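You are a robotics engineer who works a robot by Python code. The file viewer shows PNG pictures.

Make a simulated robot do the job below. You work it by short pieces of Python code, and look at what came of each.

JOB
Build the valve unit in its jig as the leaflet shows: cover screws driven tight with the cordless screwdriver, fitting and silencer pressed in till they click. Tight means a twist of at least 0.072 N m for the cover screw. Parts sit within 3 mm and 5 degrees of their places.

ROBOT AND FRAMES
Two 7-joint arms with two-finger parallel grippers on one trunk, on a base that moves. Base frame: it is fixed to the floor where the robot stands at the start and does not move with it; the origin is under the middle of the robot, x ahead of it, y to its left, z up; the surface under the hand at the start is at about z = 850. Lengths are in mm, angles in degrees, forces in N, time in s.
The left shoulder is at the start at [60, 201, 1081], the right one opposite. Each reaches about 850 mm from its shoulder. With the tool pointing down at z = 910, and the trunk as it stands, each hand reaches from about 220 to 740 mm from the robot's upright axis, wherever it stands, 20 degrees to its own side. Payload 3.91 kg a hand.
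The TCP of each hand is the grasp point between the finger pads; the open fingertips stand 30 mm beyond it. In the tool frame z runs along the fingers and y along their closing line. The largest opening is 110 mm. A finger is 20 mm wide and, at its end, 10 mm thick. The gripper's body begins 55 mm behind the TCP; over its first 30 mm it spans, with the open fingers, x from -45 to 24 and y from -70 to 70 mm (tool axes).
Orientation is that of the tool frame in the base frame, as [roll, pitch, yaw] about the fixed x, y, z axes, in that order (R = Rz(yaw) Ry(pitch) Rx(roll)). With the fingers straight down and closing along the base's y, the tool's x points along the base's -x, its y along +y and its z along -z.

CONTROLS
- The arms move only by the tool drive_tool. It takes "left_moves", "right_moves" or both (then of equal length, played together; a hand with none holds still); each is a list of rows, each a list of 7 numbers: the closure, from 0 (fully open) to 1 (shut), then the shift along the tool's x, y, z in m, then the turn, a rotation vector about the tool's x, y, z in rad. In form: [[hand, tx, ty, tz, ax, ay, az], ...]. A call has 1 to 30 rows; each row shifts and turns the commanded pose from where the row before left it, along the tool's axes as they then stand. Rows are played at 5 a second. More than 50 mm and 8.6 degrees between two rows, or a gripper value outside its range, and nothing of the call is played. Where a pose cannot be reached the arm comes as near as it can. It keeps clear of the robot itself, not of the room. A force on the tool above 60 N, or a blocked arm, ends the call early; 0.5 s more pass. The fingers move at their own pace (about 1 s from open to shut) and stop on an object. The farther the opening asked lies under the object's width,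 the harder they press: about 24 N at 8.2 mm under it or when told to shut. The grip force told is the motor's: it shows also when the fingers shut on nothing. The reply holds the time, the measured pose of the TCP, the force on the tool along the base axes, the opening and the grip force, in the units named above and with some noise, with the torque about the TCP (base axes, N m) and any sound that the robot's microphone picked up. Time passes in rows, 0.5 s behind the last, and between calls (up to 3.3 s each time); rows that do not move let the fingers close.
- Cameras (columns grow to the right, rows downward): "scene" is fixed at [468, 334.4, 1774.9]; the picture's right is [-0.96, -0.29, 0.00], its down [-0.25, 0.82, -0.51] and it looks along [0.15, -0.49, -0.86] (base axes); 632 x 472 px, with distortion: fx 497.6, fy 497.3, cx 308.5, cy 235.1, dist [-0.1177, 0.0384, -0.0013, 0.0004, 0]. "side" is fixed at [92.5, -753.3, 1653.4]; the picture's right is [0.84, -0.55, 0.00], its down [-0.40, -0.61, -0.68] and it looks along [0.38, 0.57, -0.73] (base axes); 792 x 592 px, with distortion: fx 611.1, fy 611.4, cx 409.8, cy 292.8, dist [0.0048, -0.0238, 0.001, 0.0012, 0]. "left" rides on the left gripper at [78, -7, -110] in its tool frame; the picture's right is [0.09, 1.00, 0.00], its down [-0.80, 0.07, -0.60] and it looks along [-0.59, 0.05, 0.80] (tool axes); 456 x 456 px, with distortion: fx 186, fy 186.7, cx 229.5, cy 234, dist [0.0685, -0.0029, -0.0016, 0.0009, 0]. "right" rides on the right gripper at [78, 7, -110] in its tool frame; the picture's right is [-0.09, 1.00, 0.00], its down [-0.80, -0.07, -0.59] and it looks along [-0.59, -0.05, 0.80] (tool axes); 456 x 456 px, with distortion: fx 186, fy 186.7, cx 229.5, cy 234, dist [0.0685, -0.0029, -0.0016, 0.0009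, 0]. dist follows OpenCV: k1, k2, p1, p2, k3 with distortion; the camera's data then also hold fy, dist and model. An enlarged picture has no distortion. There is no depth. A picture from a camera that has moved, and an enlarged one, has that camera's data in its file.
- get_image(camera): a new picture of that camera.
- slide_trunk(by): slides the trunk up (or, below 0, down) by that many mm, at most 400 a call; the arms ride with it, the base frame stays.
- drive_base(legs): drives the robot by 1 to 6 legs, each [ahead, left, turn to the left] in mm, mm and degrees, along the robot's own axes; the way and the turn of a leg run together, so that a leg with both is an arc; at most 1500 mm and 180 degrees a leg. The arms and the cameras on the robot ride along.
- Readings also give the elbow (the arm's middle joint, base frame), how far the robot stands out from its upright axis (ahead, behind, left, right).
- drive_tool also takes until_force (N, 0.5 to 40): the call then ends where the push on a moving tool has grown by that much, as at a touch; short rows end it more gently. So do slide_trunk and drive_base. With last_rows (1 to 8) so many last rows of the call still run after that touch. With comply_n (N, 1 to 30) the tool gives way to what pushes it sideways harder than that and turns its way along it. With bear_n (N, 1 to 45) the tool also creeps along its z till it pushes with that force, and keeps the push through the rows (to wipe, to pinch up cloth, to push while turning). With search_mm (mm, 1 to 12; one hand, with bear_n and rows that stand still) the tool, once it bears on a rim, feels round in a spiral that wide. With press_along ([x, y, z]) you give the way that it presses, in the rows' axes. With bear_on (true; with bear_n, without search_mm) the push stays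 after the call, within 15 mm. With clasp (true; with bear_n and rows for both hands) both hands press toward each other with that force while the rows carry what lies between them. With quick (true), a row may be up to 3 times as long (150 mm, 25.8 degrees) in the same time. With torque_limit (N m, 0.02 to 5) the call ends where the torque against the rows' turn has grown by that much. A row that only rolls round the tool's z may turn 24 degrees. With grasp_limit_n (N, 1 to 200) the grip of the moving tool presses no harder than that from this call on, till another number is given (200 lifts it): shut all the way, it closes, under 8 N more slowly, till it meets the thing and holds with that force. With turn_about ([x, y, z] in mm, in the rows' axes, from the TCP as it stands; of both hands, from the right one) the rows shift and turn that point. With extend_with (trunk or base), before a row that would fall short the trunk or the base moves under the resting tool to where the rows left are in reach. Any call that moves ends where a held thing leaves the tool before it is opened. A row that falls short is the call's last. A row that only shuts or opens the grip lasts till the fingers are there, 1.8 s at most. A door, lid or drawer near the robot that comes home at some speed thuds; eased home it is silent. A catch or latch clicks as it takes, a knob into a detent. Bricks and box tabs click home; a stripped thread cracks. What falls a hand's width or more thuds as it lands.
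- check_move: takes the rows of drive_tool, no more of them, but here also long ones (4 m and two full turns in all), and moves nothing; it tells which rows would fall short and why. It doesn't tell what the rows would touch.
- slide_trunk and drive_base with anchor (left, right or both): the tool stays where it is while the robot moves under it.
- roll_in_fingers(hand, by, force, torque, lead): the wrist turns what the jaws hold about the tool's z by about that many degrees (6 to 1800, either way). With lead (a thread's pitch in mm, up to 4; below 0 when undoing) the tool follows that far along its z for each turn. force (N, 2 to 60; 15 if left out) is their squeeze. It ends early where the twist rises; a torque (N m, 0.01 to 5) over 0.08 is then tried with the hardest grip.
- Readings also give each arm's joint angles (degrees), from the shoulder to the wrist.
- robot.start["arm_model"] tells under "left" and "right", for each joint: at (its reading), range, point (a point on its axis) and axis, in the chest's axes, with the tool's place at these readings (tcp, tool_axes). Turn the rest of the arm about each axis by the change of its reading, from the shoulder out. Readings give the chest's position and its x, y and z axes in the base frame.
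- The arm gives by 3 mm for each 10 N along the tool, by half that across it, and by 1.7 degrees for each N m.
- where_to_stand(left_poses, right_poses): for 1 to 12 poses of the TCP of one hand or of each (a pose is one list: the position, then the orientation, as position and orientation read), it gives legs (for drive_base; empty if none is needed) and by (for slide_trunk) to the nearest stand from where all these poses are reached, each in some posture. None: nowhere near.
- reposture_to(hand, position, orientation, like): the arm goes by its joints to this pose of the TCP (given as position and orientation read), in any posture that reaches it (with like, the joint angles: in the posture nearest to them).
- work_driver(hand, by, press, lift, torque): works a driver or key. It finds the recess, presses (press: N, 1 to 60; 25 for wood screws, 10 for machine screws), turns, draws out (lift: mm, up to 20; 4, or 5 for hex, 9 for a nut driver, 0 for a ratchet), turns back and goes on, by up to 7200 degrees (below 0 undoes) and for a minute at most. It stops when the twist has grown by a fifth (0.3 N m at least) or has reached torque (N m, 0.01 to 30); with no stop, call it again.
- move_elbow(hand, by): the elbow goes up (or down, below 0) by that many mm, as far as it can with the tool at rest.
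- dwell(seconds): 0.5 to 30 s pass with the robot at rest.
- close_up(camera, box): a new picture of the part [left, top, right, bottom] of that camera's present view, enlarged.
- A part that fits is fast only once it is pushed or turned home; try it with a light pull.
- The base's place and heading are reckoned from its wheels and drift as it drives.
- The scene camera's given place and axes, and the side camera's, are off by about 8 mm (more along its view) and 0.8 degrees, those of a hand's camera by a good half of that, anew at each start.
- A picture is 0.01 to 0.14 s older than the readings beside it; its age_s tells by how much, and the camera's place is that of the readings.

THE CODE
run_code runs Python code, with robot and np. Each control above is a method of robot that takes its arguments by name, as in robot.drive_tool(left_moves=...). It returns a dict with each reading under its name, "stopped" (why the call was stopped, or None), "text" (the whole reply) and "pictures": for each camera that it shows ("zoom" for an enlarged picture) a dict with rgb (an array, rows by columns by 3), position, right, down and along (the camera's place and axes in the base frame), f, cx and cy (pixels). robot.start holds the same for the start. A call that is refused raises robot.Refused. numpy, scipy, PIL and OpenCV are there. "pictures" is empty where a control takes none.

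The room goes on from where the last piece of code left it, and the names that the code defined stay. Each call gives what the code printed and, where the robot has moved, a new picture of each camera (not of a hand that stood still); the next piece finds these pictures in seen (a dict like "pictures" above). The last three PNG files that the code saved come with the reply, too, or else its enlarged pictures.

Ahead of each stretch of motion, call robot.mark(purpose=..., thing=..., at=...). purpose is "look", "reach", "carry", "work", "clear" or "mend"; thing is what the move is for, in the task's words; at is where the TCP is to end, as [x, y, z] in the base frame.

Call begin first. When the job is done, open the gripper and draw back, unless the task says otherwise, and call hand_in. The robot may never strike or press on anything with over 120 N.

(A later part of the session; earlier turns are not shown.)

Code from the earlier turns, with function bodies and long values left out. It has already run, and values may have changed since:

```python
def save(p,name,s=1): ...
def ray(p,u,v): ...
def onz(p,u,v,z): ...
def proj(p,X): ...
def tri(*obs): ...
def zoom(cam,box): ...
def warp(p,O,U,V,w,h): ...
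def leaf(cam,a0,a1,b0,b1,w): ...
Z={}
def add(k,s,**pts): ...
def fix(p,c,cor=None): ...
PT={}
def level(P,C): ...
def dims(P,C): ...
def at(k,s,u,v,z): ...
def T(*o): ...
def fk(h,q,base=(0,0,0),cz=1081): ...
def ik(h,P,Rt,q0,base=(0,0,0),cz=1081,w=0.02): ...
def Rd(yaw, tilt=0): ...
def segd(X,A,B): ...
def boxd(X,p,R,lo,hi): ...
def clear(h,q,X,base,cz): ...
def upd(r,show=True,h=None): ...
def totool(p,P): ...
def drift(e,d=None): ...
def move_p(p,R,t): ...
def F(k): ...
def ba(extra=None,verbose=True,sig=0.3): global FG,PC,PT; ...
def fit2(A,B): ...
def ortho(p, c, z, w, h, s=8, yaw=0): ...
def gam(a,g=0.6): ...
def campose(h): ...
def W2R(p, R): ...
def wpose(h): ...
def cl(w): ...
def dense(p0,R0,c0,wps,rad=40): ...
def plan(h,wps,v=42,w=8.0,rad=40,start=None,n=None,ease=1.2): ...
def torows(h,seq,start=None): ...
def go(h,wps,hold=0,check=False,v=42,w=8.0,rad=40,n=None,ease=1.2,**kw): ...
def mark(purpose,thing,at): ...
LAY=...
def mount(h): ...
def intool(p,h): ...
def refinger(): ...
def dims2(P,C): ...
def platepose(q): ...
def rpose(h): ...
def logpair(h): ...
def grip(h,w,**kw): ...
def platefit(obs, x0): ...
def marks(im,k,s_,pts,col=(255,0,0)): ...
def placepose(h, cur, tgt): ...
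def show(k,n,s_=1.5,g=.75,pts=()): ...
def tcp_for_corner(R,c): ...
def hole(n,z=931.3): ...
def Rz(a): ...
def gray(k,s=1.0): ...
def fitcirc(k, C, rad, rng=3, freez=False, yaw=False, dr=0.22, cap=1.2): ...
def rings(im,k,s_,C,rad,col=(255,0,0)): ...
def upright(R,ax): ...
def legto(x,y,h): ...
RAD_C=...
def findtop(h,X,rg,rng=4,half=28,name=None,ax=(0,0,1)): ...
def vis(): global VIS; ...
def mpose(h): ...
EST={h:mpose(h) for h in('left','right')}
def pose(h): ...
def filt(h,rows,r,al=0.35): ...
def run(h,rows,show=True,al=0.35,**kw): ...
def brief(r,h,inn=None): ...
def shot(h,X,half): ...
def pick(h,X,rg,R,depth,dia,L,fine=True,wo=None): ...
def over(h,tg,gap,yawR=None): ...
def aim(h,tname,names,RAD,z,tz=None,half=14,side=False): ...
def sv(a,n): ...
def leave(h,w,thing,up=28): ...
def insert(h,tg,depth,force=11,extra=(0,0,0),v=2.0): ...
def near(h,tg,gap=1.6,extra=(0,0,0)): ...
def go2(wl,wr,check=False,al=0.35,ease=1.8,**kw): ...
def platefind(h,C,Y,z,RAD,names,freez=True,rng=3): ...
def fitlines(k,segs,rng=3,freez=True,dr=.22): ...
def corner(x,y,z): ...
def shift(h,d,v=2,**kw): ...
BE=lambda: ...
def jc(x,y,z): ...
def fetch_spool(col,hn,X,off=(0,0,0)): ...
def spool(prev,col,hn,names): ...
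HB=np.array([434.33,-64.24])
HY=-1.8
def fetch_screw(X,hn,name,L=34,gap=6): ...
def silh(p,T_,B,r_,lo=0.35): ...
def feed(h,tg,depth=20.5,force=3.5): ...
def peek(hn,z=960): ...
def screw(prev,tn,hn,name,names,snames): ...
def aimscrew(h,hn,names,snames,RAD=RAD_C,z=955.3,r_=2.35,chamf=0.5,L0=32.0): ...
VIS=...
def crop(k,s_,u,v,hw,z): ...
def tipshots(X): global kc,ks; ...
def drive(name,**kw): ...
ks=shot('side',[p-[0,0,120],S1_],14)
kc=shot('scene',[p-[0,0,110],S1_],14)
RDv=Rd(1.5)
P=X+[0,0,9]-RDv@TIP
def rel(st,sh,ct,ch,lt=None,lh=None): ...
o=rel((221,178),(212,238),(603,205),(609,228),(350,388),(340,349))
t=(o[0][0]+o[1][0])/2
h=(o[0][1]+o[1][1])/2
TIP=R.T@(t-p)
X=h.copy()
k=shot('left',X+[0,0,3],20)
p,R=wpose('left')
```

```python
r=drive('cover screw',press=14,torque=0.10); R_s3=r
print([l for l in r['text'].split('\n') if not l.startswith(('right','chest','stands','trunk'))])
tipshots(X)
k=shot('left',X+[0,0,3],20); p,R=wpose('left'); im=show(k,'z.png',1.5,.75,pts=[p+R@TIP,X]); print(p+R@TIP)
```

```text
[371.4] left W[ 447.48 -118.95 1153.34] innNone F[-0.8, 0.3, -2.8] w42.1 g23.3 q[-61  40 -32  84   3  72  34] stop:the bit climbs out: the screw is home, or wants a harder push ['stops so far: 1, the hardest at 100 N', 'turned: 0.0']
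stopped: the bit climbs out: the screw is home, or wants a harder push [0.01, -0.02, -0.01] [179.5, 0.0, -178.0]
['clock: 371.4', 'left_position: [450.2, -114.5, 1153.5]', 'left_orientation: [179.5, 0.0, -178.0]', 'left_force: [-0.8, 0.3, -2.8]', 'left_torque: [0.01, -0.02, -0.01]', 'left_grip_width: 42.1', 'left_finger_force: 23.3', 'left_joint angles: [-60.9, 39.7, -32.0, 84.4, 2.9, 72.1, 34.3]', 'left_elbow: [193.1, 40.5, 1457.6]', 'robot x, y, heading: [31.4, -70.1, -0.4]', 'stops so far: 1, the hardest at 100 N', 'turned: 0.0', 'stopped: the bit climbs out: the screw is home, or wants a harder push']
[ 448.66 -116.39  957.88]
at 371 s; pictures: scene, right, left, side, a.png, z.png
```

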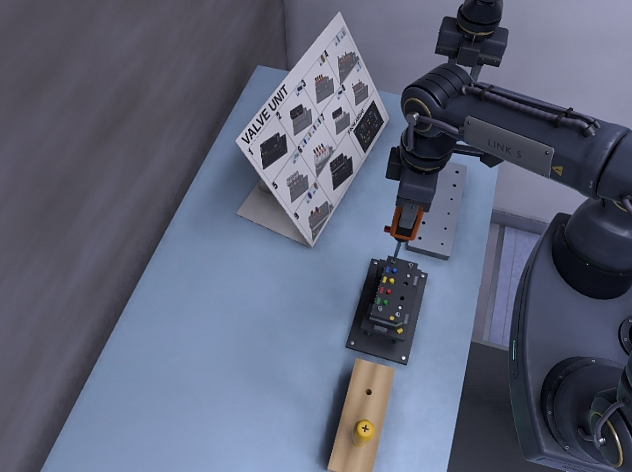

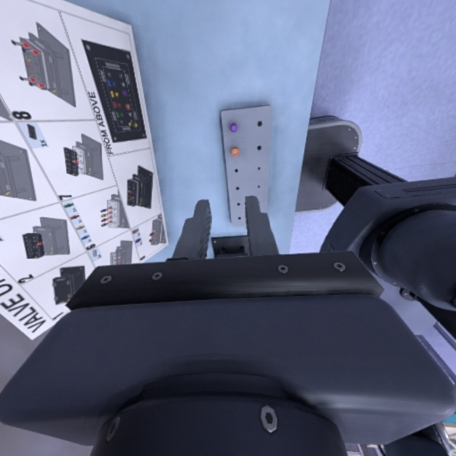

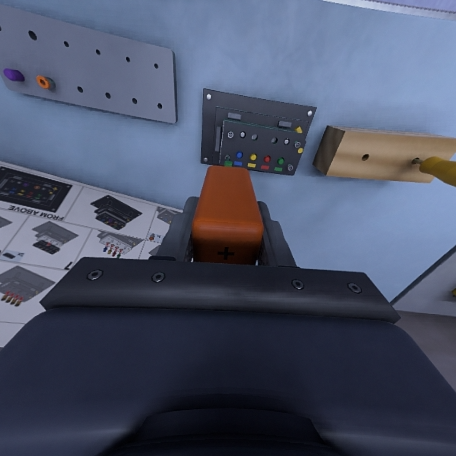

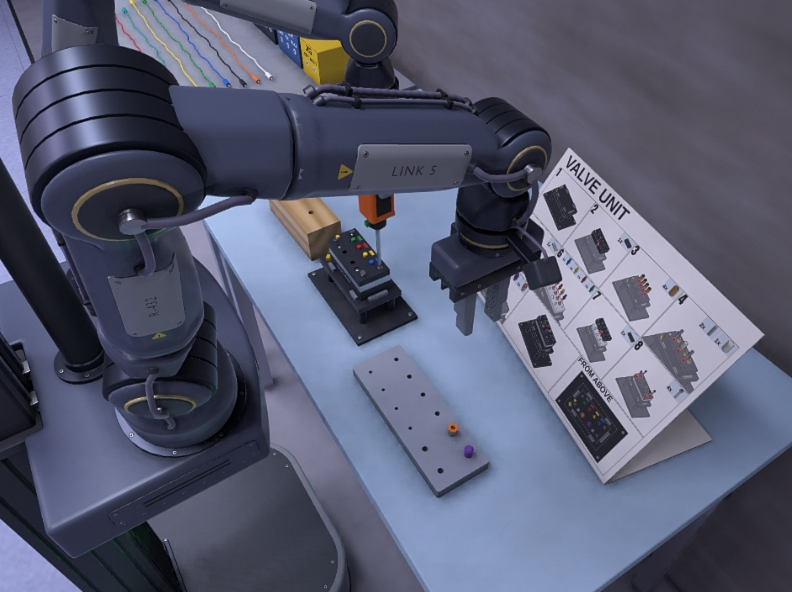

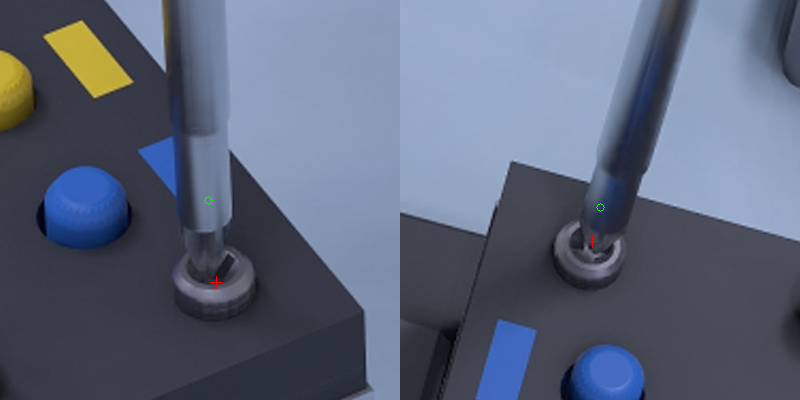

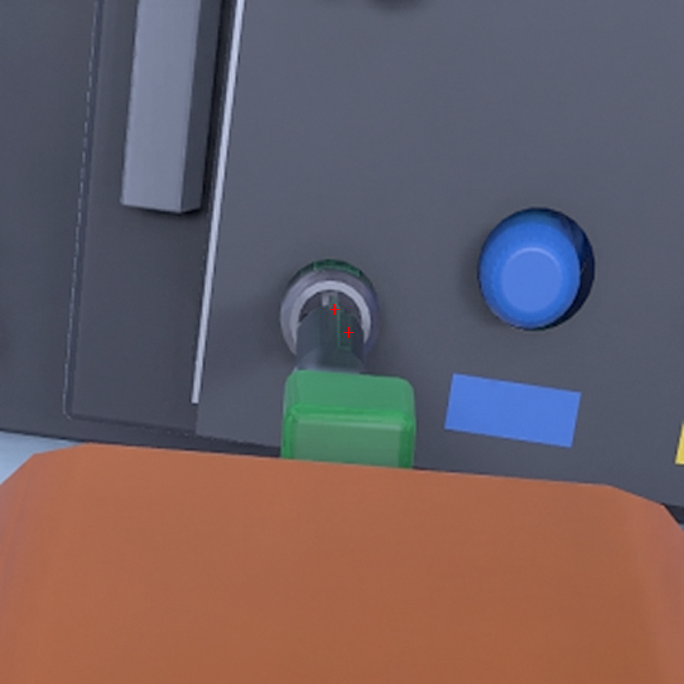

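```python
p,R=wpose('left'); mark('work','cover screw',p-[0,0,2])
rows=[[1,0,0,0,0,0,0]]*3+[[1,0,0,0,0,0,float(np.radians(2.5))]]*16
r=upd(robot.drive_tool(left_moves=rows,bear_n=5,torque_limit=0.09,turn_about=[float(x) for x in TIP]),False); EST['left']=mpose('left'); brief(r,'left')
print([l for l in r['text'].split('\n') if not l.startswith(('right','chest','stands','trunk'))])
tipshots(X)
k=shot('left',X+[0,0,3],20); p,R=wpose('left'); im=show(k,'z.png',1.5,.75,pts=[p+R@TIP,X]); print(p+R@TIP)
```

```text
[373.1] left W[ 449.4  -119.16 1151.18] innNone F[-0.9, 0.2, -2.7] w42.1 g23.8 q[-60  40 -31  84   2  72  31] stop:stopped in row 6 (left hand): the torque grew by the amount asked; the commanded pose is now the measured one ['stops so far: 1, the hardest at 100 N']
['clock: 373.1', 'left_position: [450.0, -115.5, 1150.6]', 'left_orientation: [179.2, -0.4, 178.7]', 'left_force: [-0.9, 0.2, -2.7]', 'left_torque: [0.02, 0.09, 0.07]', 'left_grip_width: 42.1', 'left_finger_force: 23.8', 'left_joint angles: [-60.0, 40.2, -30.9, 83.8, 2.4, 72.4, 31.3]', 'left_elbow: [200.0, 44.3, 1452.4]', "left joints allow a turn about the tool's z of: [230.0, -180.0]", 'robot x, y, heading: [31.4, -70.1, -0.4]', 'stops so far: 1, the hardest at 100 N', 'stopped in row 6 (left hand): the torque grew by the amount asked; the commanded pose is now the measured one']
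[ 449.26 -115.58  955.74]
at 373 s; pictures: scene, left, side, a.png, z.png
```

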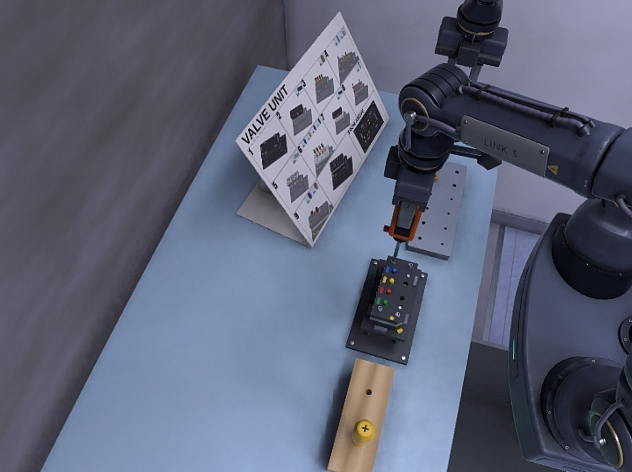

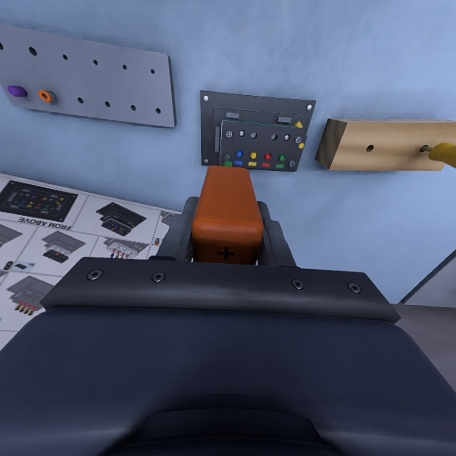

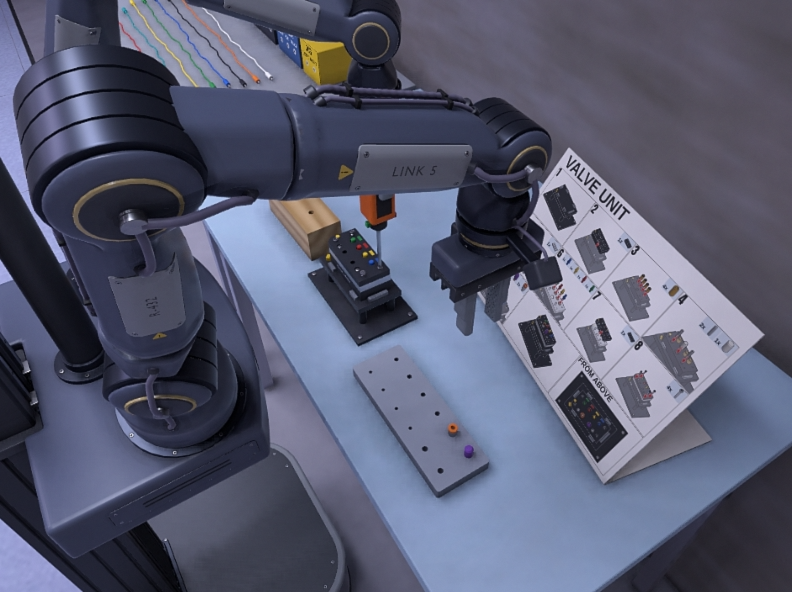

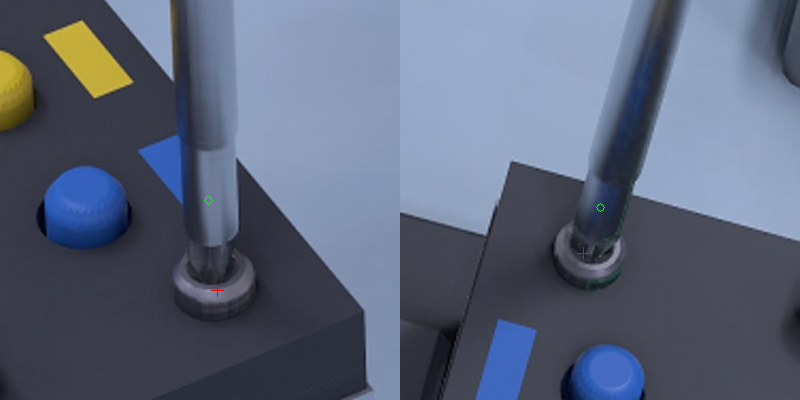

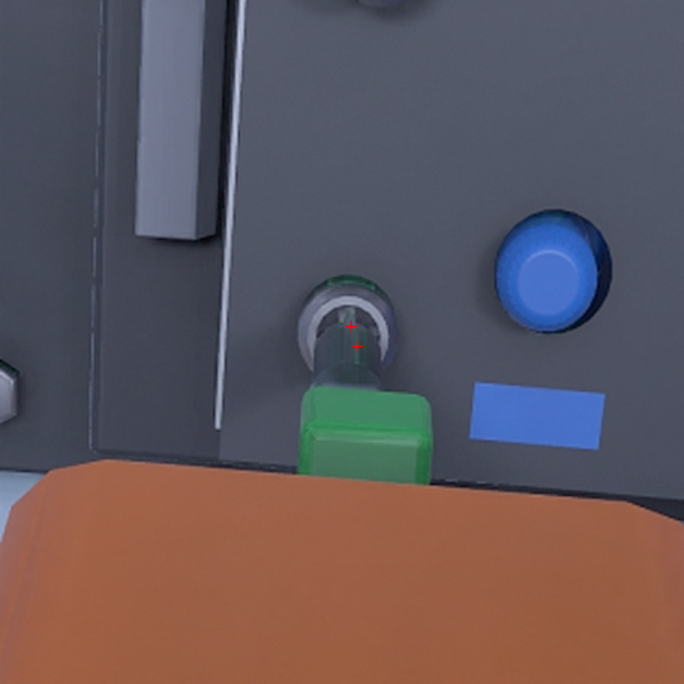

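```python
ims=[];KK={}
for n in('s4','s2'):
    Xn=PT['h_'+n].copy(); Xn[2]=963.9
    a=shot('side',Xn,14); b=shot('scene',Xn,12); KK[n]=(a,b)
    A=gam(Z[a]['rgb'],.8)[94:494,196:596]; B=gam(Z[b]['rgb'],.8)[36:436,116:516]; ims.append(np.hstack([A,B]))
sv(np.vstack(ims),'h.png')
```

```text
at 373 s; pictures: h.png
```

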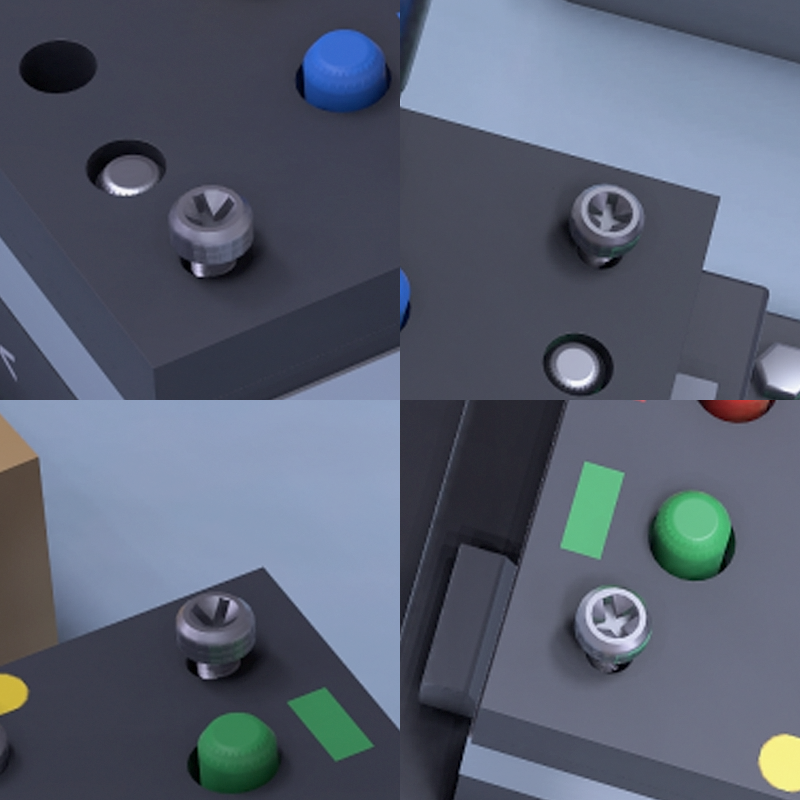

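```python
HD={}
HD['s4']=T((KK['s4'][0],1,196+211,94+207),(KK['s4'][1],1,116+209,36+209))[0]
HD['s2']=T((KK['s2'][0],1,196+215,94+210),(KK['s2'][1],1,116+214,36+214))[0]; print(HD)
def nextscrew(n,via=16):
    global X,k
    p,R=wpose('left'); X=HD[n].copy(); P=X+[0,0,5.5]-RDv@TIP; mark('carry','cordless screwdriver',P)
    r=go('left',[(p-R[:,2]*9,R,None,3),(np.array([p[0],p[1],P[2]+8]),R,None,7),(P+[0,0,7],RDv,None,7),(P,RDv)],v=via)
    look(); return r
def look():
    global k
    tipshots(X); k=shot('left',X+[0,0,3],20); p,R=wpose('left'); show(k,'z.png',1.5,.75,pts=[p+R@TIP,X]); print('tip est',p+R@TIP)
r=nextscrew('s4',10)
```

```text
{'s4': array([ 416.92, -113.94,  964.08]), 's2': array([452.32, -15.06, 964.04])}
[375.3] left W[ 415.38 -115.2  1165.17] inn[-0.94 -1.04  0.34] F[-0.4, -0.1, -3.7] w42.1 g24.2 q[-65  35 -32  90   1  72  37] stop:None ['stops so far: 1, the hardest at 100 N']
tip est [ 416.9  -114.47  969.7 ]
at 375 s; pictures: scene, left, side, a.png, z.png
```

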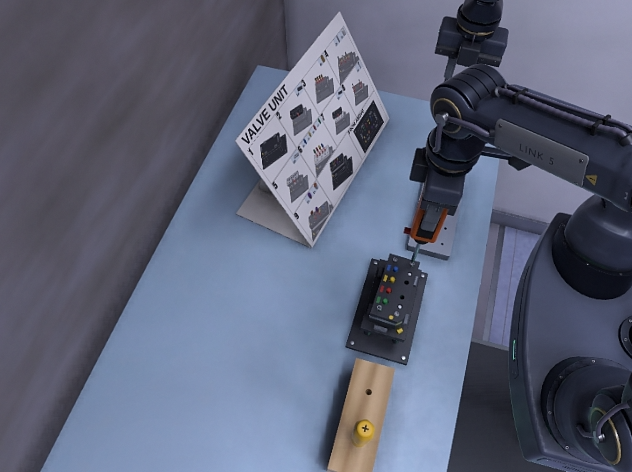

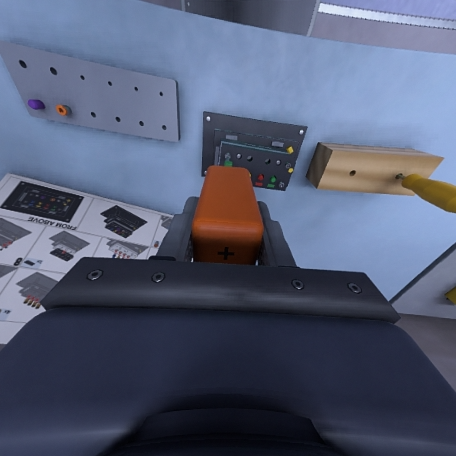

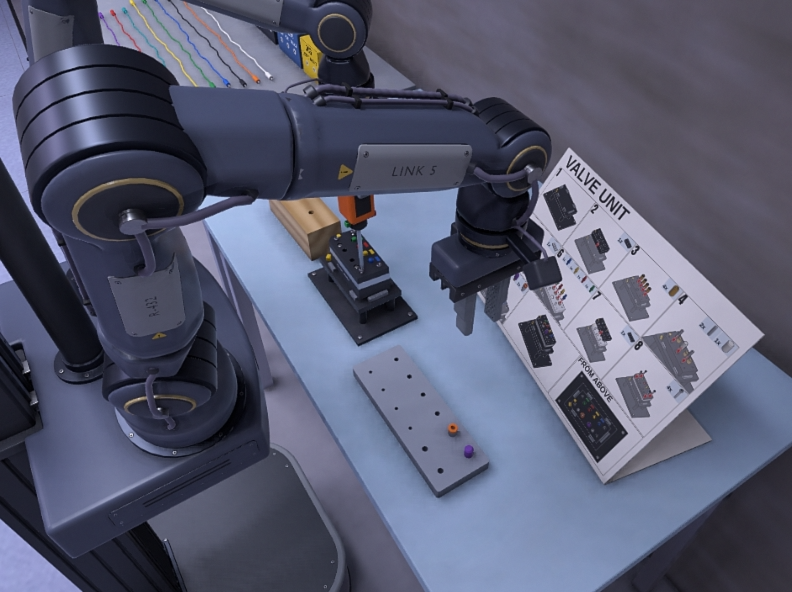

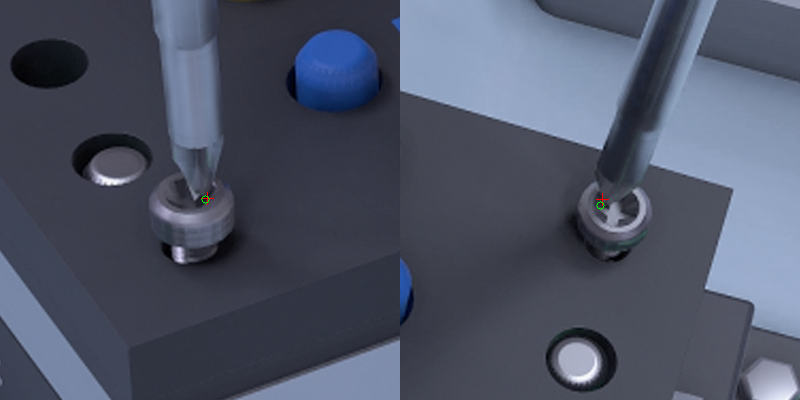

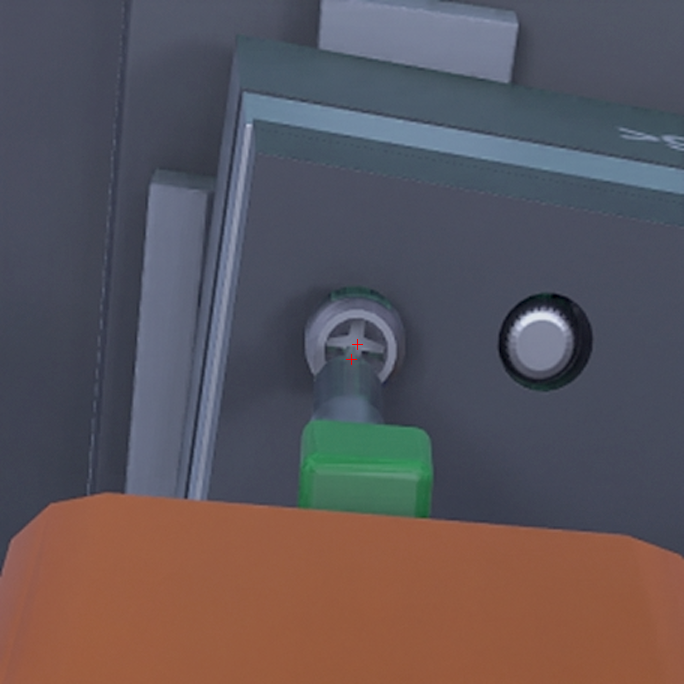

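```python
C=np.array([[400,-135,890],[470,5,965],[400,5,890],[470,-135,965]])
k1=shot('side',C,8); show(k1,'s.png',1.4,.7)
k2=shot('scene',C,8); show(k2,'c.png',1.6,.7)
k3=shot('left',C,8); show(k3,'l.png',1.8,.7)
```

```text
at 375 s; pictures: s.png, c.png, l.png
```

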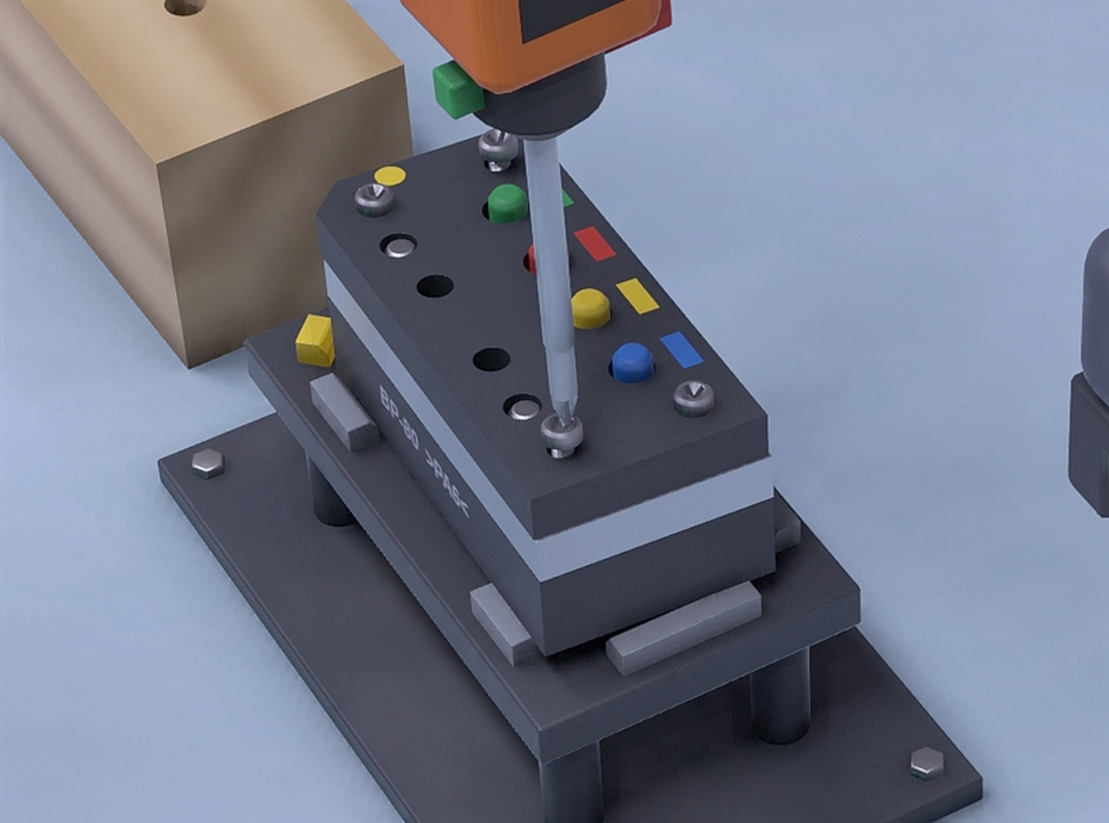

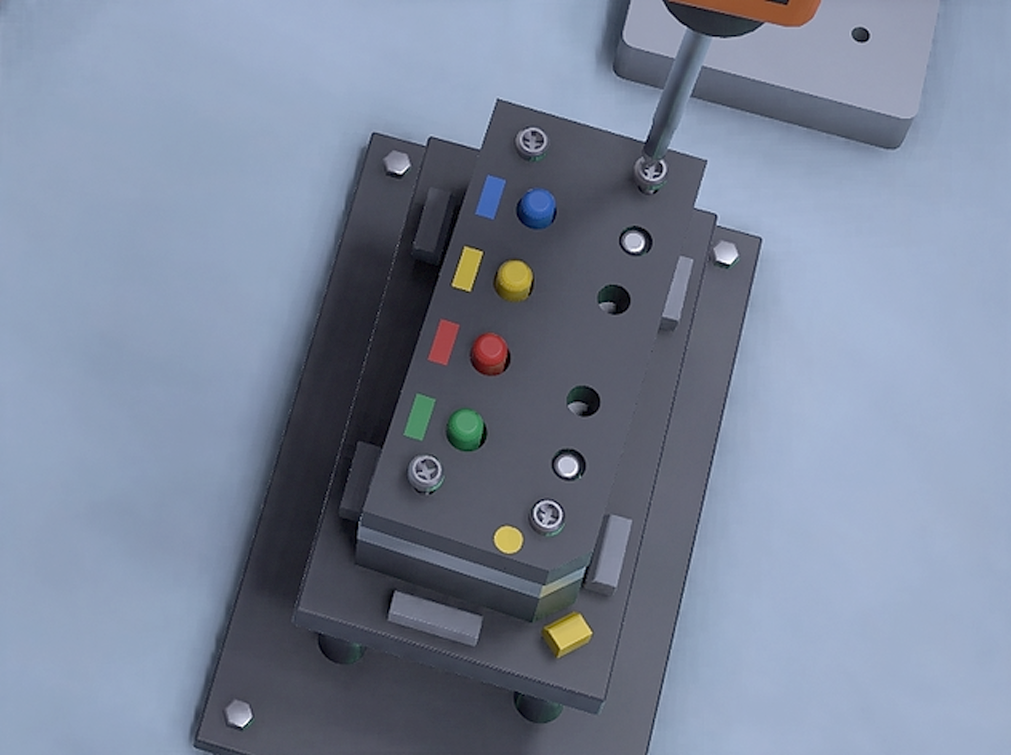

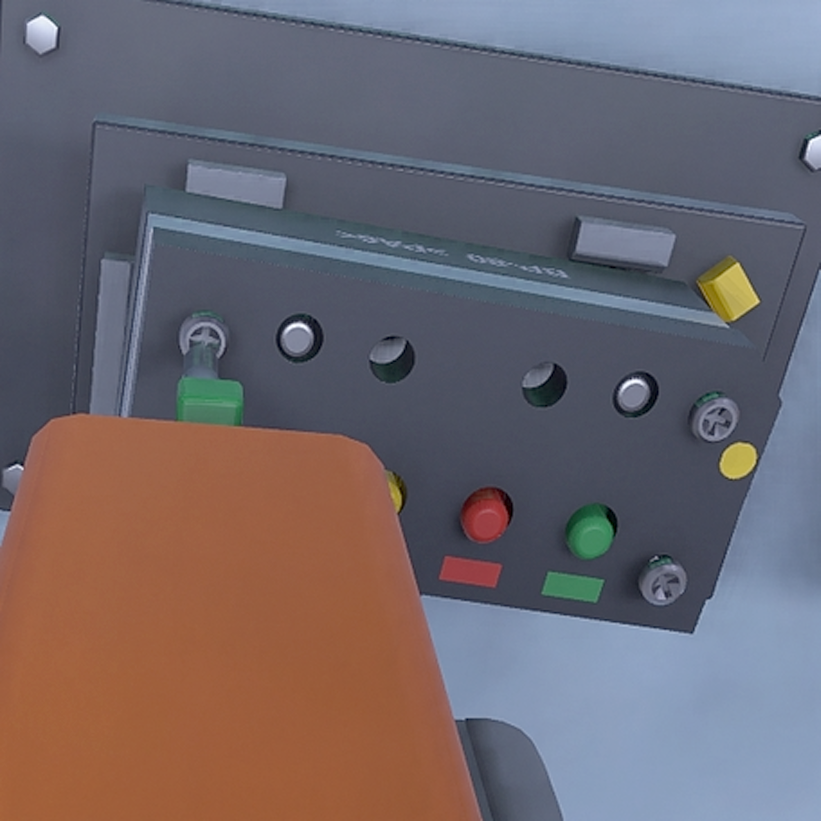

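```python
ft={'s1':((374,194),(548,515)),'s2':((498,140),(426,469)),'s3':((693,393),(532,141)),'s4':((562,426),(651,171)),'fit':((435,286),(583,401)),'sil':((491,359),(614,299)),'dA':((399,245),(569,465)),'dB':((522,407),(635,241)),'dot':((390,176),(508,540)),'c+-':((767,413),(498,100)),'c--':((532,497),(706,160))}
FT={}
for n,(a,b) in ft.items():
    FT[n],e=T((k1,1.4,*a),(k2,1.6,*b)); print(n,FT[n],e)
print(LAY, HB,HY)
print({n:v for n,v in PT.items()})
```

```text
s1 [421.66 -14.   961.08] [0.16, 0.16]
s2 [453.8  -16.15 964.14] [0.02, 0.02]
s3 [ 447.11 -115.61  965.5 ] [0.04, 0.04]
s4 [ 415.39 -113.1   969.98] [0.21, 0.21]
fit [419.07 -47.96 959.54] [0.05, 0.05]
sil [417.02 -77.87 961.39] [0.04, 0.04]
dA [419.18 -30.05 958.48] [0.25, 0.25]
dB [414.92 -95.73 962.03] [0.01, 0.01]
dot [429.76  -6.22 957.13] [0.1, 0.1]
c+- [ 458.68 -127.18  962.55] [0.36, 0.36]
c-- [ 401.59 -123.56  964.43] [0.18, 0.18]
{'g': (10, 33), 'r': (10, 11), 'y': (10, -11), 'b': (10, -33), 'd1': (-17, 33), 'd2': (-17, -33), 'f': (-15, 0), 'fit': (-16, 15), 'sil': (-16, -15), 's1': (-16, 50), 's2': (16, 50), 's3': (16, -50), 's4': (-16, -50), 'dot': (-8, 57.5)} [434.33 -64.24] -1.8
{'bFL': array([486.52,  23.75, 860.61]), 'bFR': array([ 482.54, -156.23,  860.59]), 'bNL': array([386.52,  25.95, 860.54]), 'bNR': array([ 382.4 , -154.03,  860.65]), 'b_b': array([847.76,   7.9 , 872.38]), 'b_d2': array([874.55,   4.82, 872.37]), 'b_r': array([842.79, -35.81, 872.35]), 'b_s3': array([843.71,  25.39, 872.35]), 'b_s4': array([875.47,  21.81, 872.38]), 'b_y': array([845.25, -13.92, 872.38]), 'blue': array([ 403.89, -273.62,  886.6 ]), 'c_b': array([ 463.48, -510.7 ,  862.36]), 'c_d1': array([ 488.69, -577.22,  862.37]), 'c_d2': array([ 490.38, -511.41,  862.4 ]), 'c_dot': array([ 479.24, -601.48,  862.4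 ]), 'c_fit': array([ 488.2 , -559.22,  862.38]), 'c_g': array([ 461.82, -576.64,  862.32]), 'c_r': array([ 462.25, -554.64,  862.36]), 'c_s1': array([ 487.33, -594.24,  862.36]), 'c_s2': array([ 455.36, -593.42,  862.32]), 'c_s3': array([ 457.82, -493.51,  862.38]), 'c_s4': array([ 489.8 , -494.26,  862.38]), 'c_sil': array([ 488.99, -529.28,  862.37]), 'c_y': array([ 462.88, -532.79,  862.36]), 'drv': array([ 438.24,  120.26, 1075.79]), 'dw1': array([ 353.26, -392.32,  888.7 ]), 'dw2': array([ 352.42, -432.52,  888.97]), 'filt': array([328.09,  86.07, 870.  ]), 'gFL': array([496.26,  33.51, 857.24]), 'gFR': array([ 491.6 , -166.05,  857.11]), 'gNL': array([377.23,  35.69, 857.35]), 'gNR': array([ 373.  , -163.5 ,  857.31]), 'green': array([ 403.19, -313.6 ,  886.6 ]), 'm_b': array([679.01, -64.37, 862.39]), 'm_d1': array([653.7 ,   2.33, 862.42]), 'm_d2': array([652.23, -63.69, 862.42]), 'm_dot': array([663.32,  26.55, 862.45]), 'm_f': array([654.87, -30.79, 862.4 ]), 'm_g': array([680.48,   1.62, 862.36]), 'm_r': array([680.1 , -20.24, 862.4 ]), 'm_s1': array([655.05,  19.17, 862.36]), 'm_s2': array([687.02,  18.55, 862.35]), 'm_s3': array([684.74, -81.37, 862.36]), 'm_s4': array([652.68, -80.73, 862.36]), 'm_y': array([679.59, -42.19, 862.39]), 'man': array([ 433.26,  204.1 , 1046.06]), 'orange': array([ 401.2 , -393.88,  885.67]), 'purple': array([ 400.34, -433.44,  886.89]), 'red': array([ 404.81, -233.87,  886.59]), 's1': array([ 356.93, -232.99,  885.66]), 's2': array([ 356.07, -272.85,  885.64]), 's3': array([ 355.25, -312.88,  885.68]), 's4': array([ 354.36, -352.92,  885.64]), 'slA': array([319.69, -79.08, 873.82]), 'slB': array([552.01,  -8.13, 873.75]), 'slC': array([565.59, 159.64, 873.75]), 'tFL': array([478.03,   9.28, 909.51]), 'tNL': array([394.8 ,  10.21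, 909.31]), 'tNR': array([ 391.58, -138.43,  909.4 ]), 'yellow': array([ 402.29, -353.68,  886.62]), 'tFR': array([ 473.88, -140.46,  909.32]), 'b_d1': array([867.08, -60.61, 872.36]), 'b_dot': array([855.5 , -84.04, 872.36]), 'b_f': array([868.85, -27.57, 872.36]), 'b_g': array([840.22, -57.52, 872.35]), 'b_s1': array([864.2 , -77.53, 872.36]), 'b_s2': array([832.39, -73.93, 872.35]), 'hb_d1': array([418.04, -34.19, 953.03]), 'hb_g': array([444.91, -35.11, 952.91]), 'hb2_d1': array([418.49, -32.22, 935.  ]), 'hb2_g': array([445.45, -32.81, 935.  ]), 'h_s1': array([420.05, -14.09, 963.19]), 'h_s2': array([452.28, -15.02, 963.24]), 'h_s3': array([ 449.58, -115.03,  963.24]), 'h_s4': array([ 417.41, -114.14,  963.28])}
at 375 s; pictures: none, as the robot has not moved
```

```python
k4=shot('side',np.array([[400,-125,905],[400,-85,925],[450,-135,905]]),5); show(k4,'s.png',1.3,.6)
k5=shot('left',np.array([[395,-135,910],[395,-80,910],[425,-135,910]]),6); show(k5,'l.png',1.7,.6)
k6=shot('right',np.array([[395,-135,905],[470,-135,905],[395,-135,965],[470,-135,965]]),6); show(k6,'r.png',1.7,.6)
```

```text
at 375 s; pictures: s.png, l.png, r.png
```

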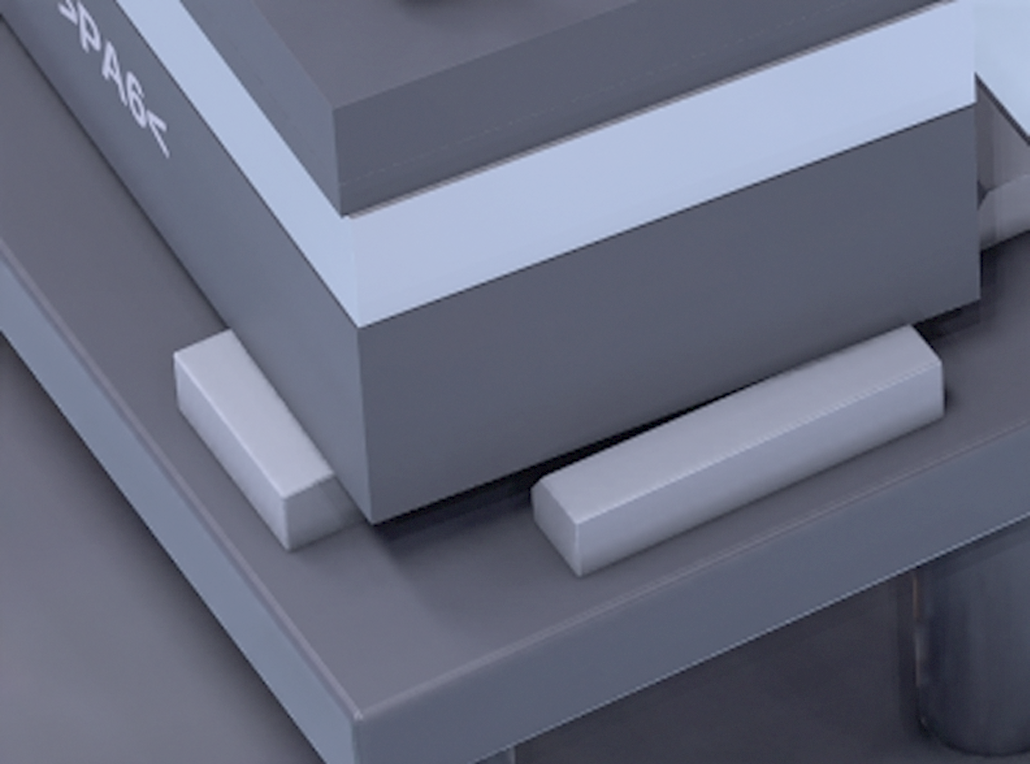

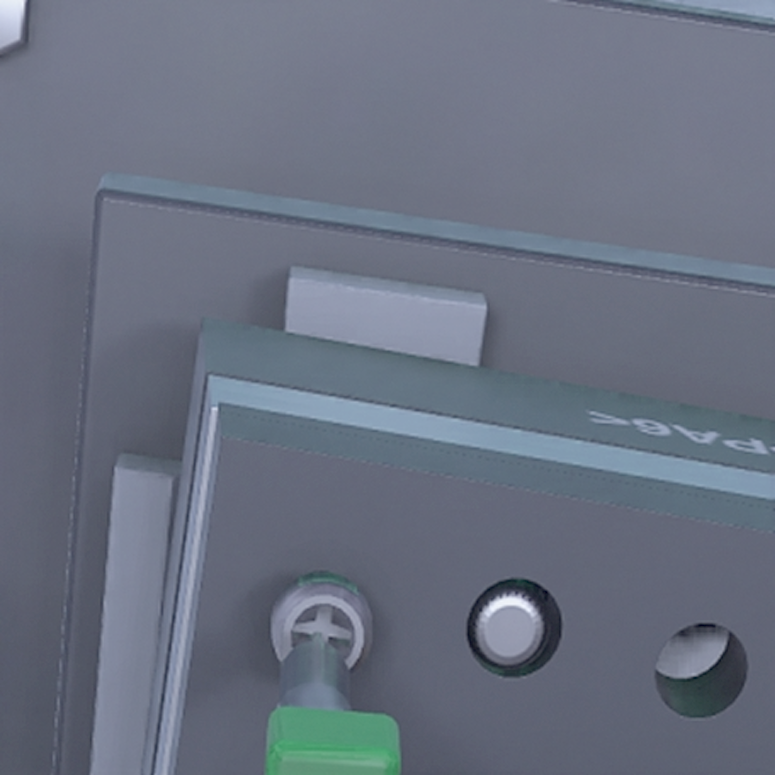

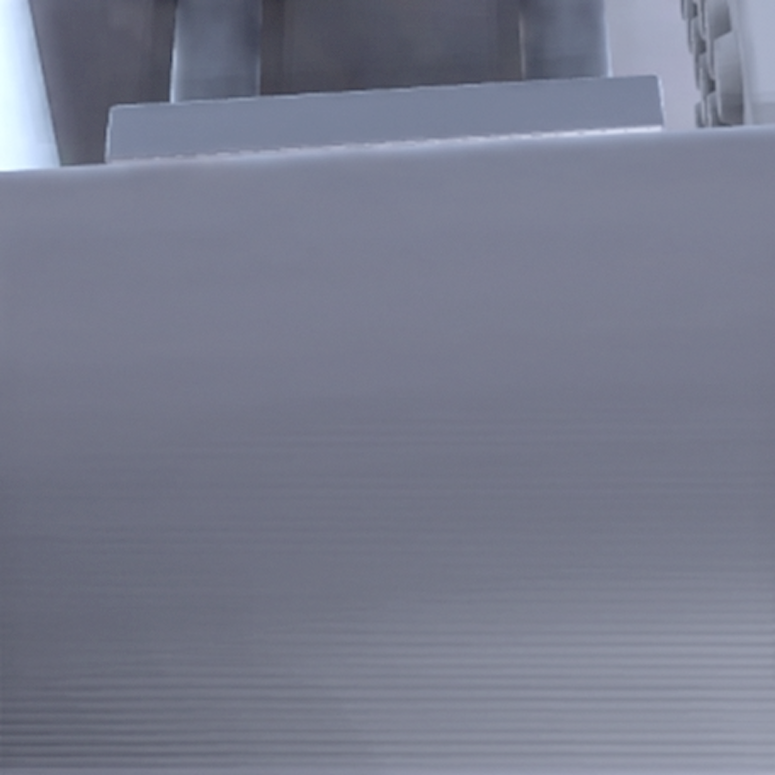

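```python
p,R=wpose('left'); Rn=Rd(1.5,2.5); print(Rn[:,2])
t0=np.array([394.8,-100,923.]); P=t0-Rn@TIP
mark('mend','valve unit',P+[8,0,0])
r=go('left',[(p+[0,0,9],R,None,3),(np.array([393,-101,980.])-Rn@TIP,Rn,None,8),(P,Rn)],v=10)
X=np.array([399,-100,925.]); k4=shot('side',np.array([[390,-125,905],[400,-85,975],[450,-135,905]]),5); p,R=wpose('left'); show(k4,'s.png',1.3,.6,pts=[p+R@TIP])
k5=shot('left',np.array([[390,-135,910],[390,-80,910],[425,-135,910]]),6); show(k5,'l.png',1.7,.6,pts=[p+R@TIP])
```

```text
[ 0.04  0.   -1.  ]
[377.8] left W[ 384.68 -100.97 1118.79] inn[-1.11  0.44  1.59] F[0.0, -0.3, -4.0] w42.1 g24.1 q[-68  32 -32 103  -1  60  40] stop:None ['stops so far: 1, the hardest at 100 N']
at 378 s; pictures: scene, left, side, s.png, l.png
```

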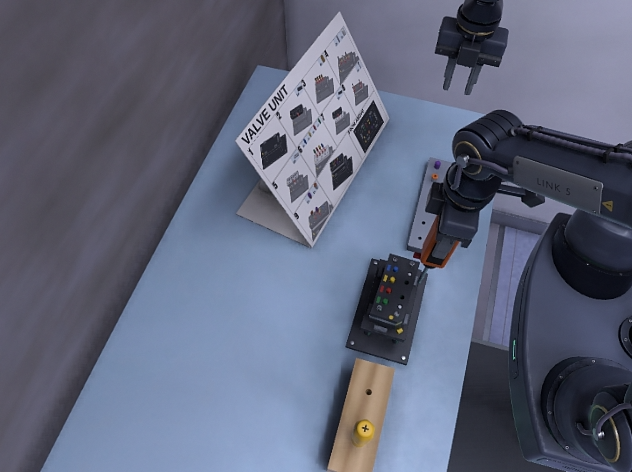

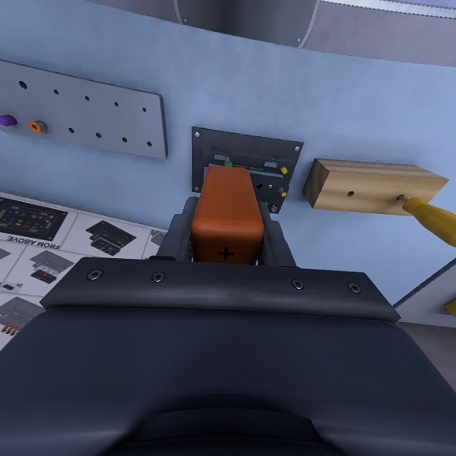

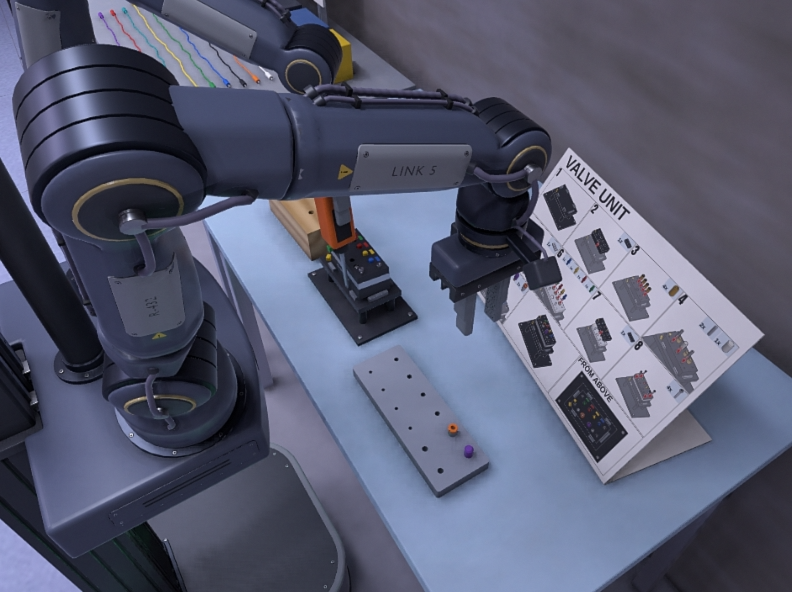

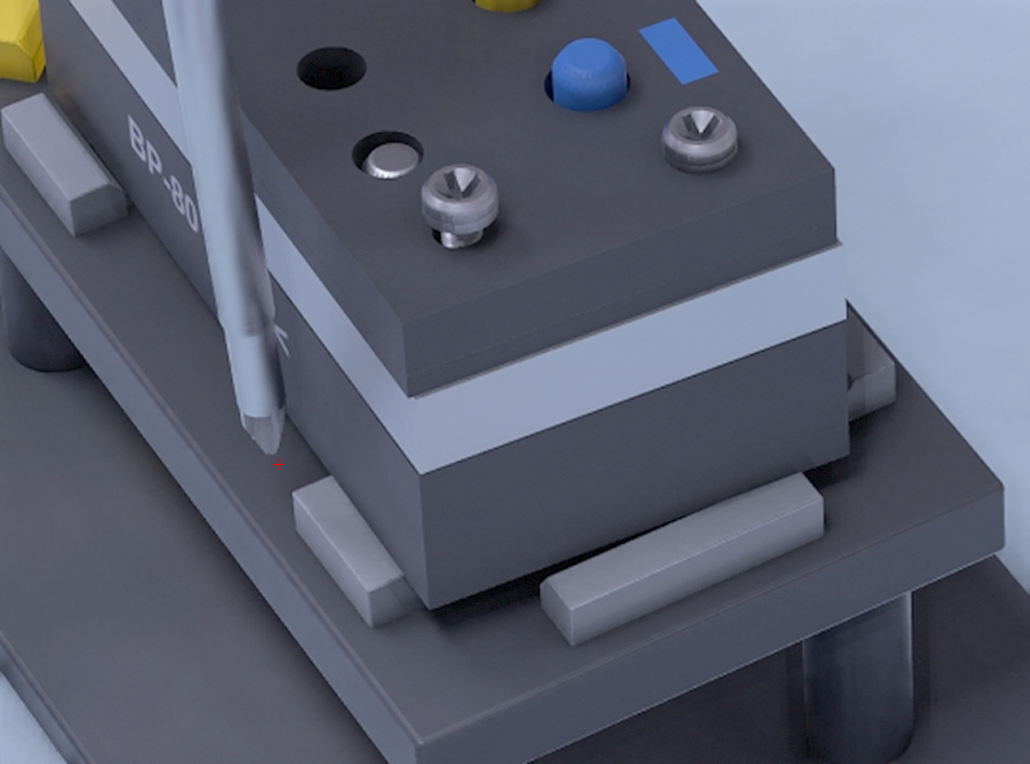

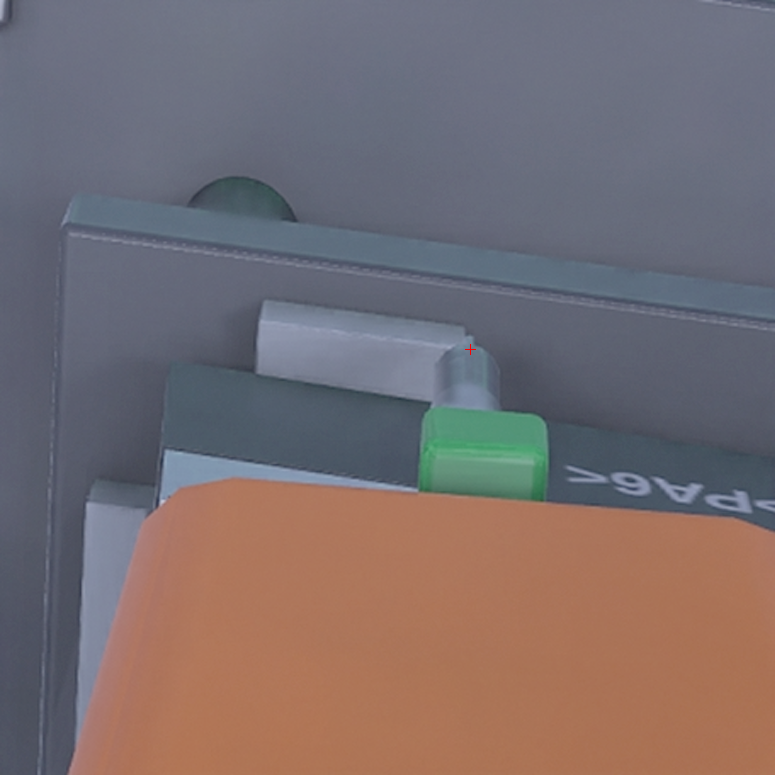

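```python
p,R=wpose('left'); mark('mend','valve unit',p+[9.5,0,0])
r=shift('left',[9.5,0.3,0],v=1.5,until_force=4); print(r['left_torque'])
k4=shot('side',np.array([[390,-125,905],[400,-85,975],[450,-135,905]]),5); p,R=wpose('left'); show(k4,'s.png',1.3,.6,pts=[p+R@TIP])
VIS.clear(); print(platefind('scene',HB,HY,955.3,RAD_C,['fit','sil','d1','d2'],freez=False))
```

```text
[379.8] left W[ 394.18 -100.67 1118.79] inn[-0.01  1.4   0.09] F[-1.2, 0.9, -2.8] w42.1 g24.1 q[-66  33 -32 102  -1  60  40] stop:None ['stops so far: 1, the hardest at 100 N']
[-0.04, 0.44, 0.01]
(array([434.1 , -65.62, 955.3 ]), np.float64(-1.745529471707068), np.float64(0.74))
at 380 s; pictures: scene, left, side, s.png
```

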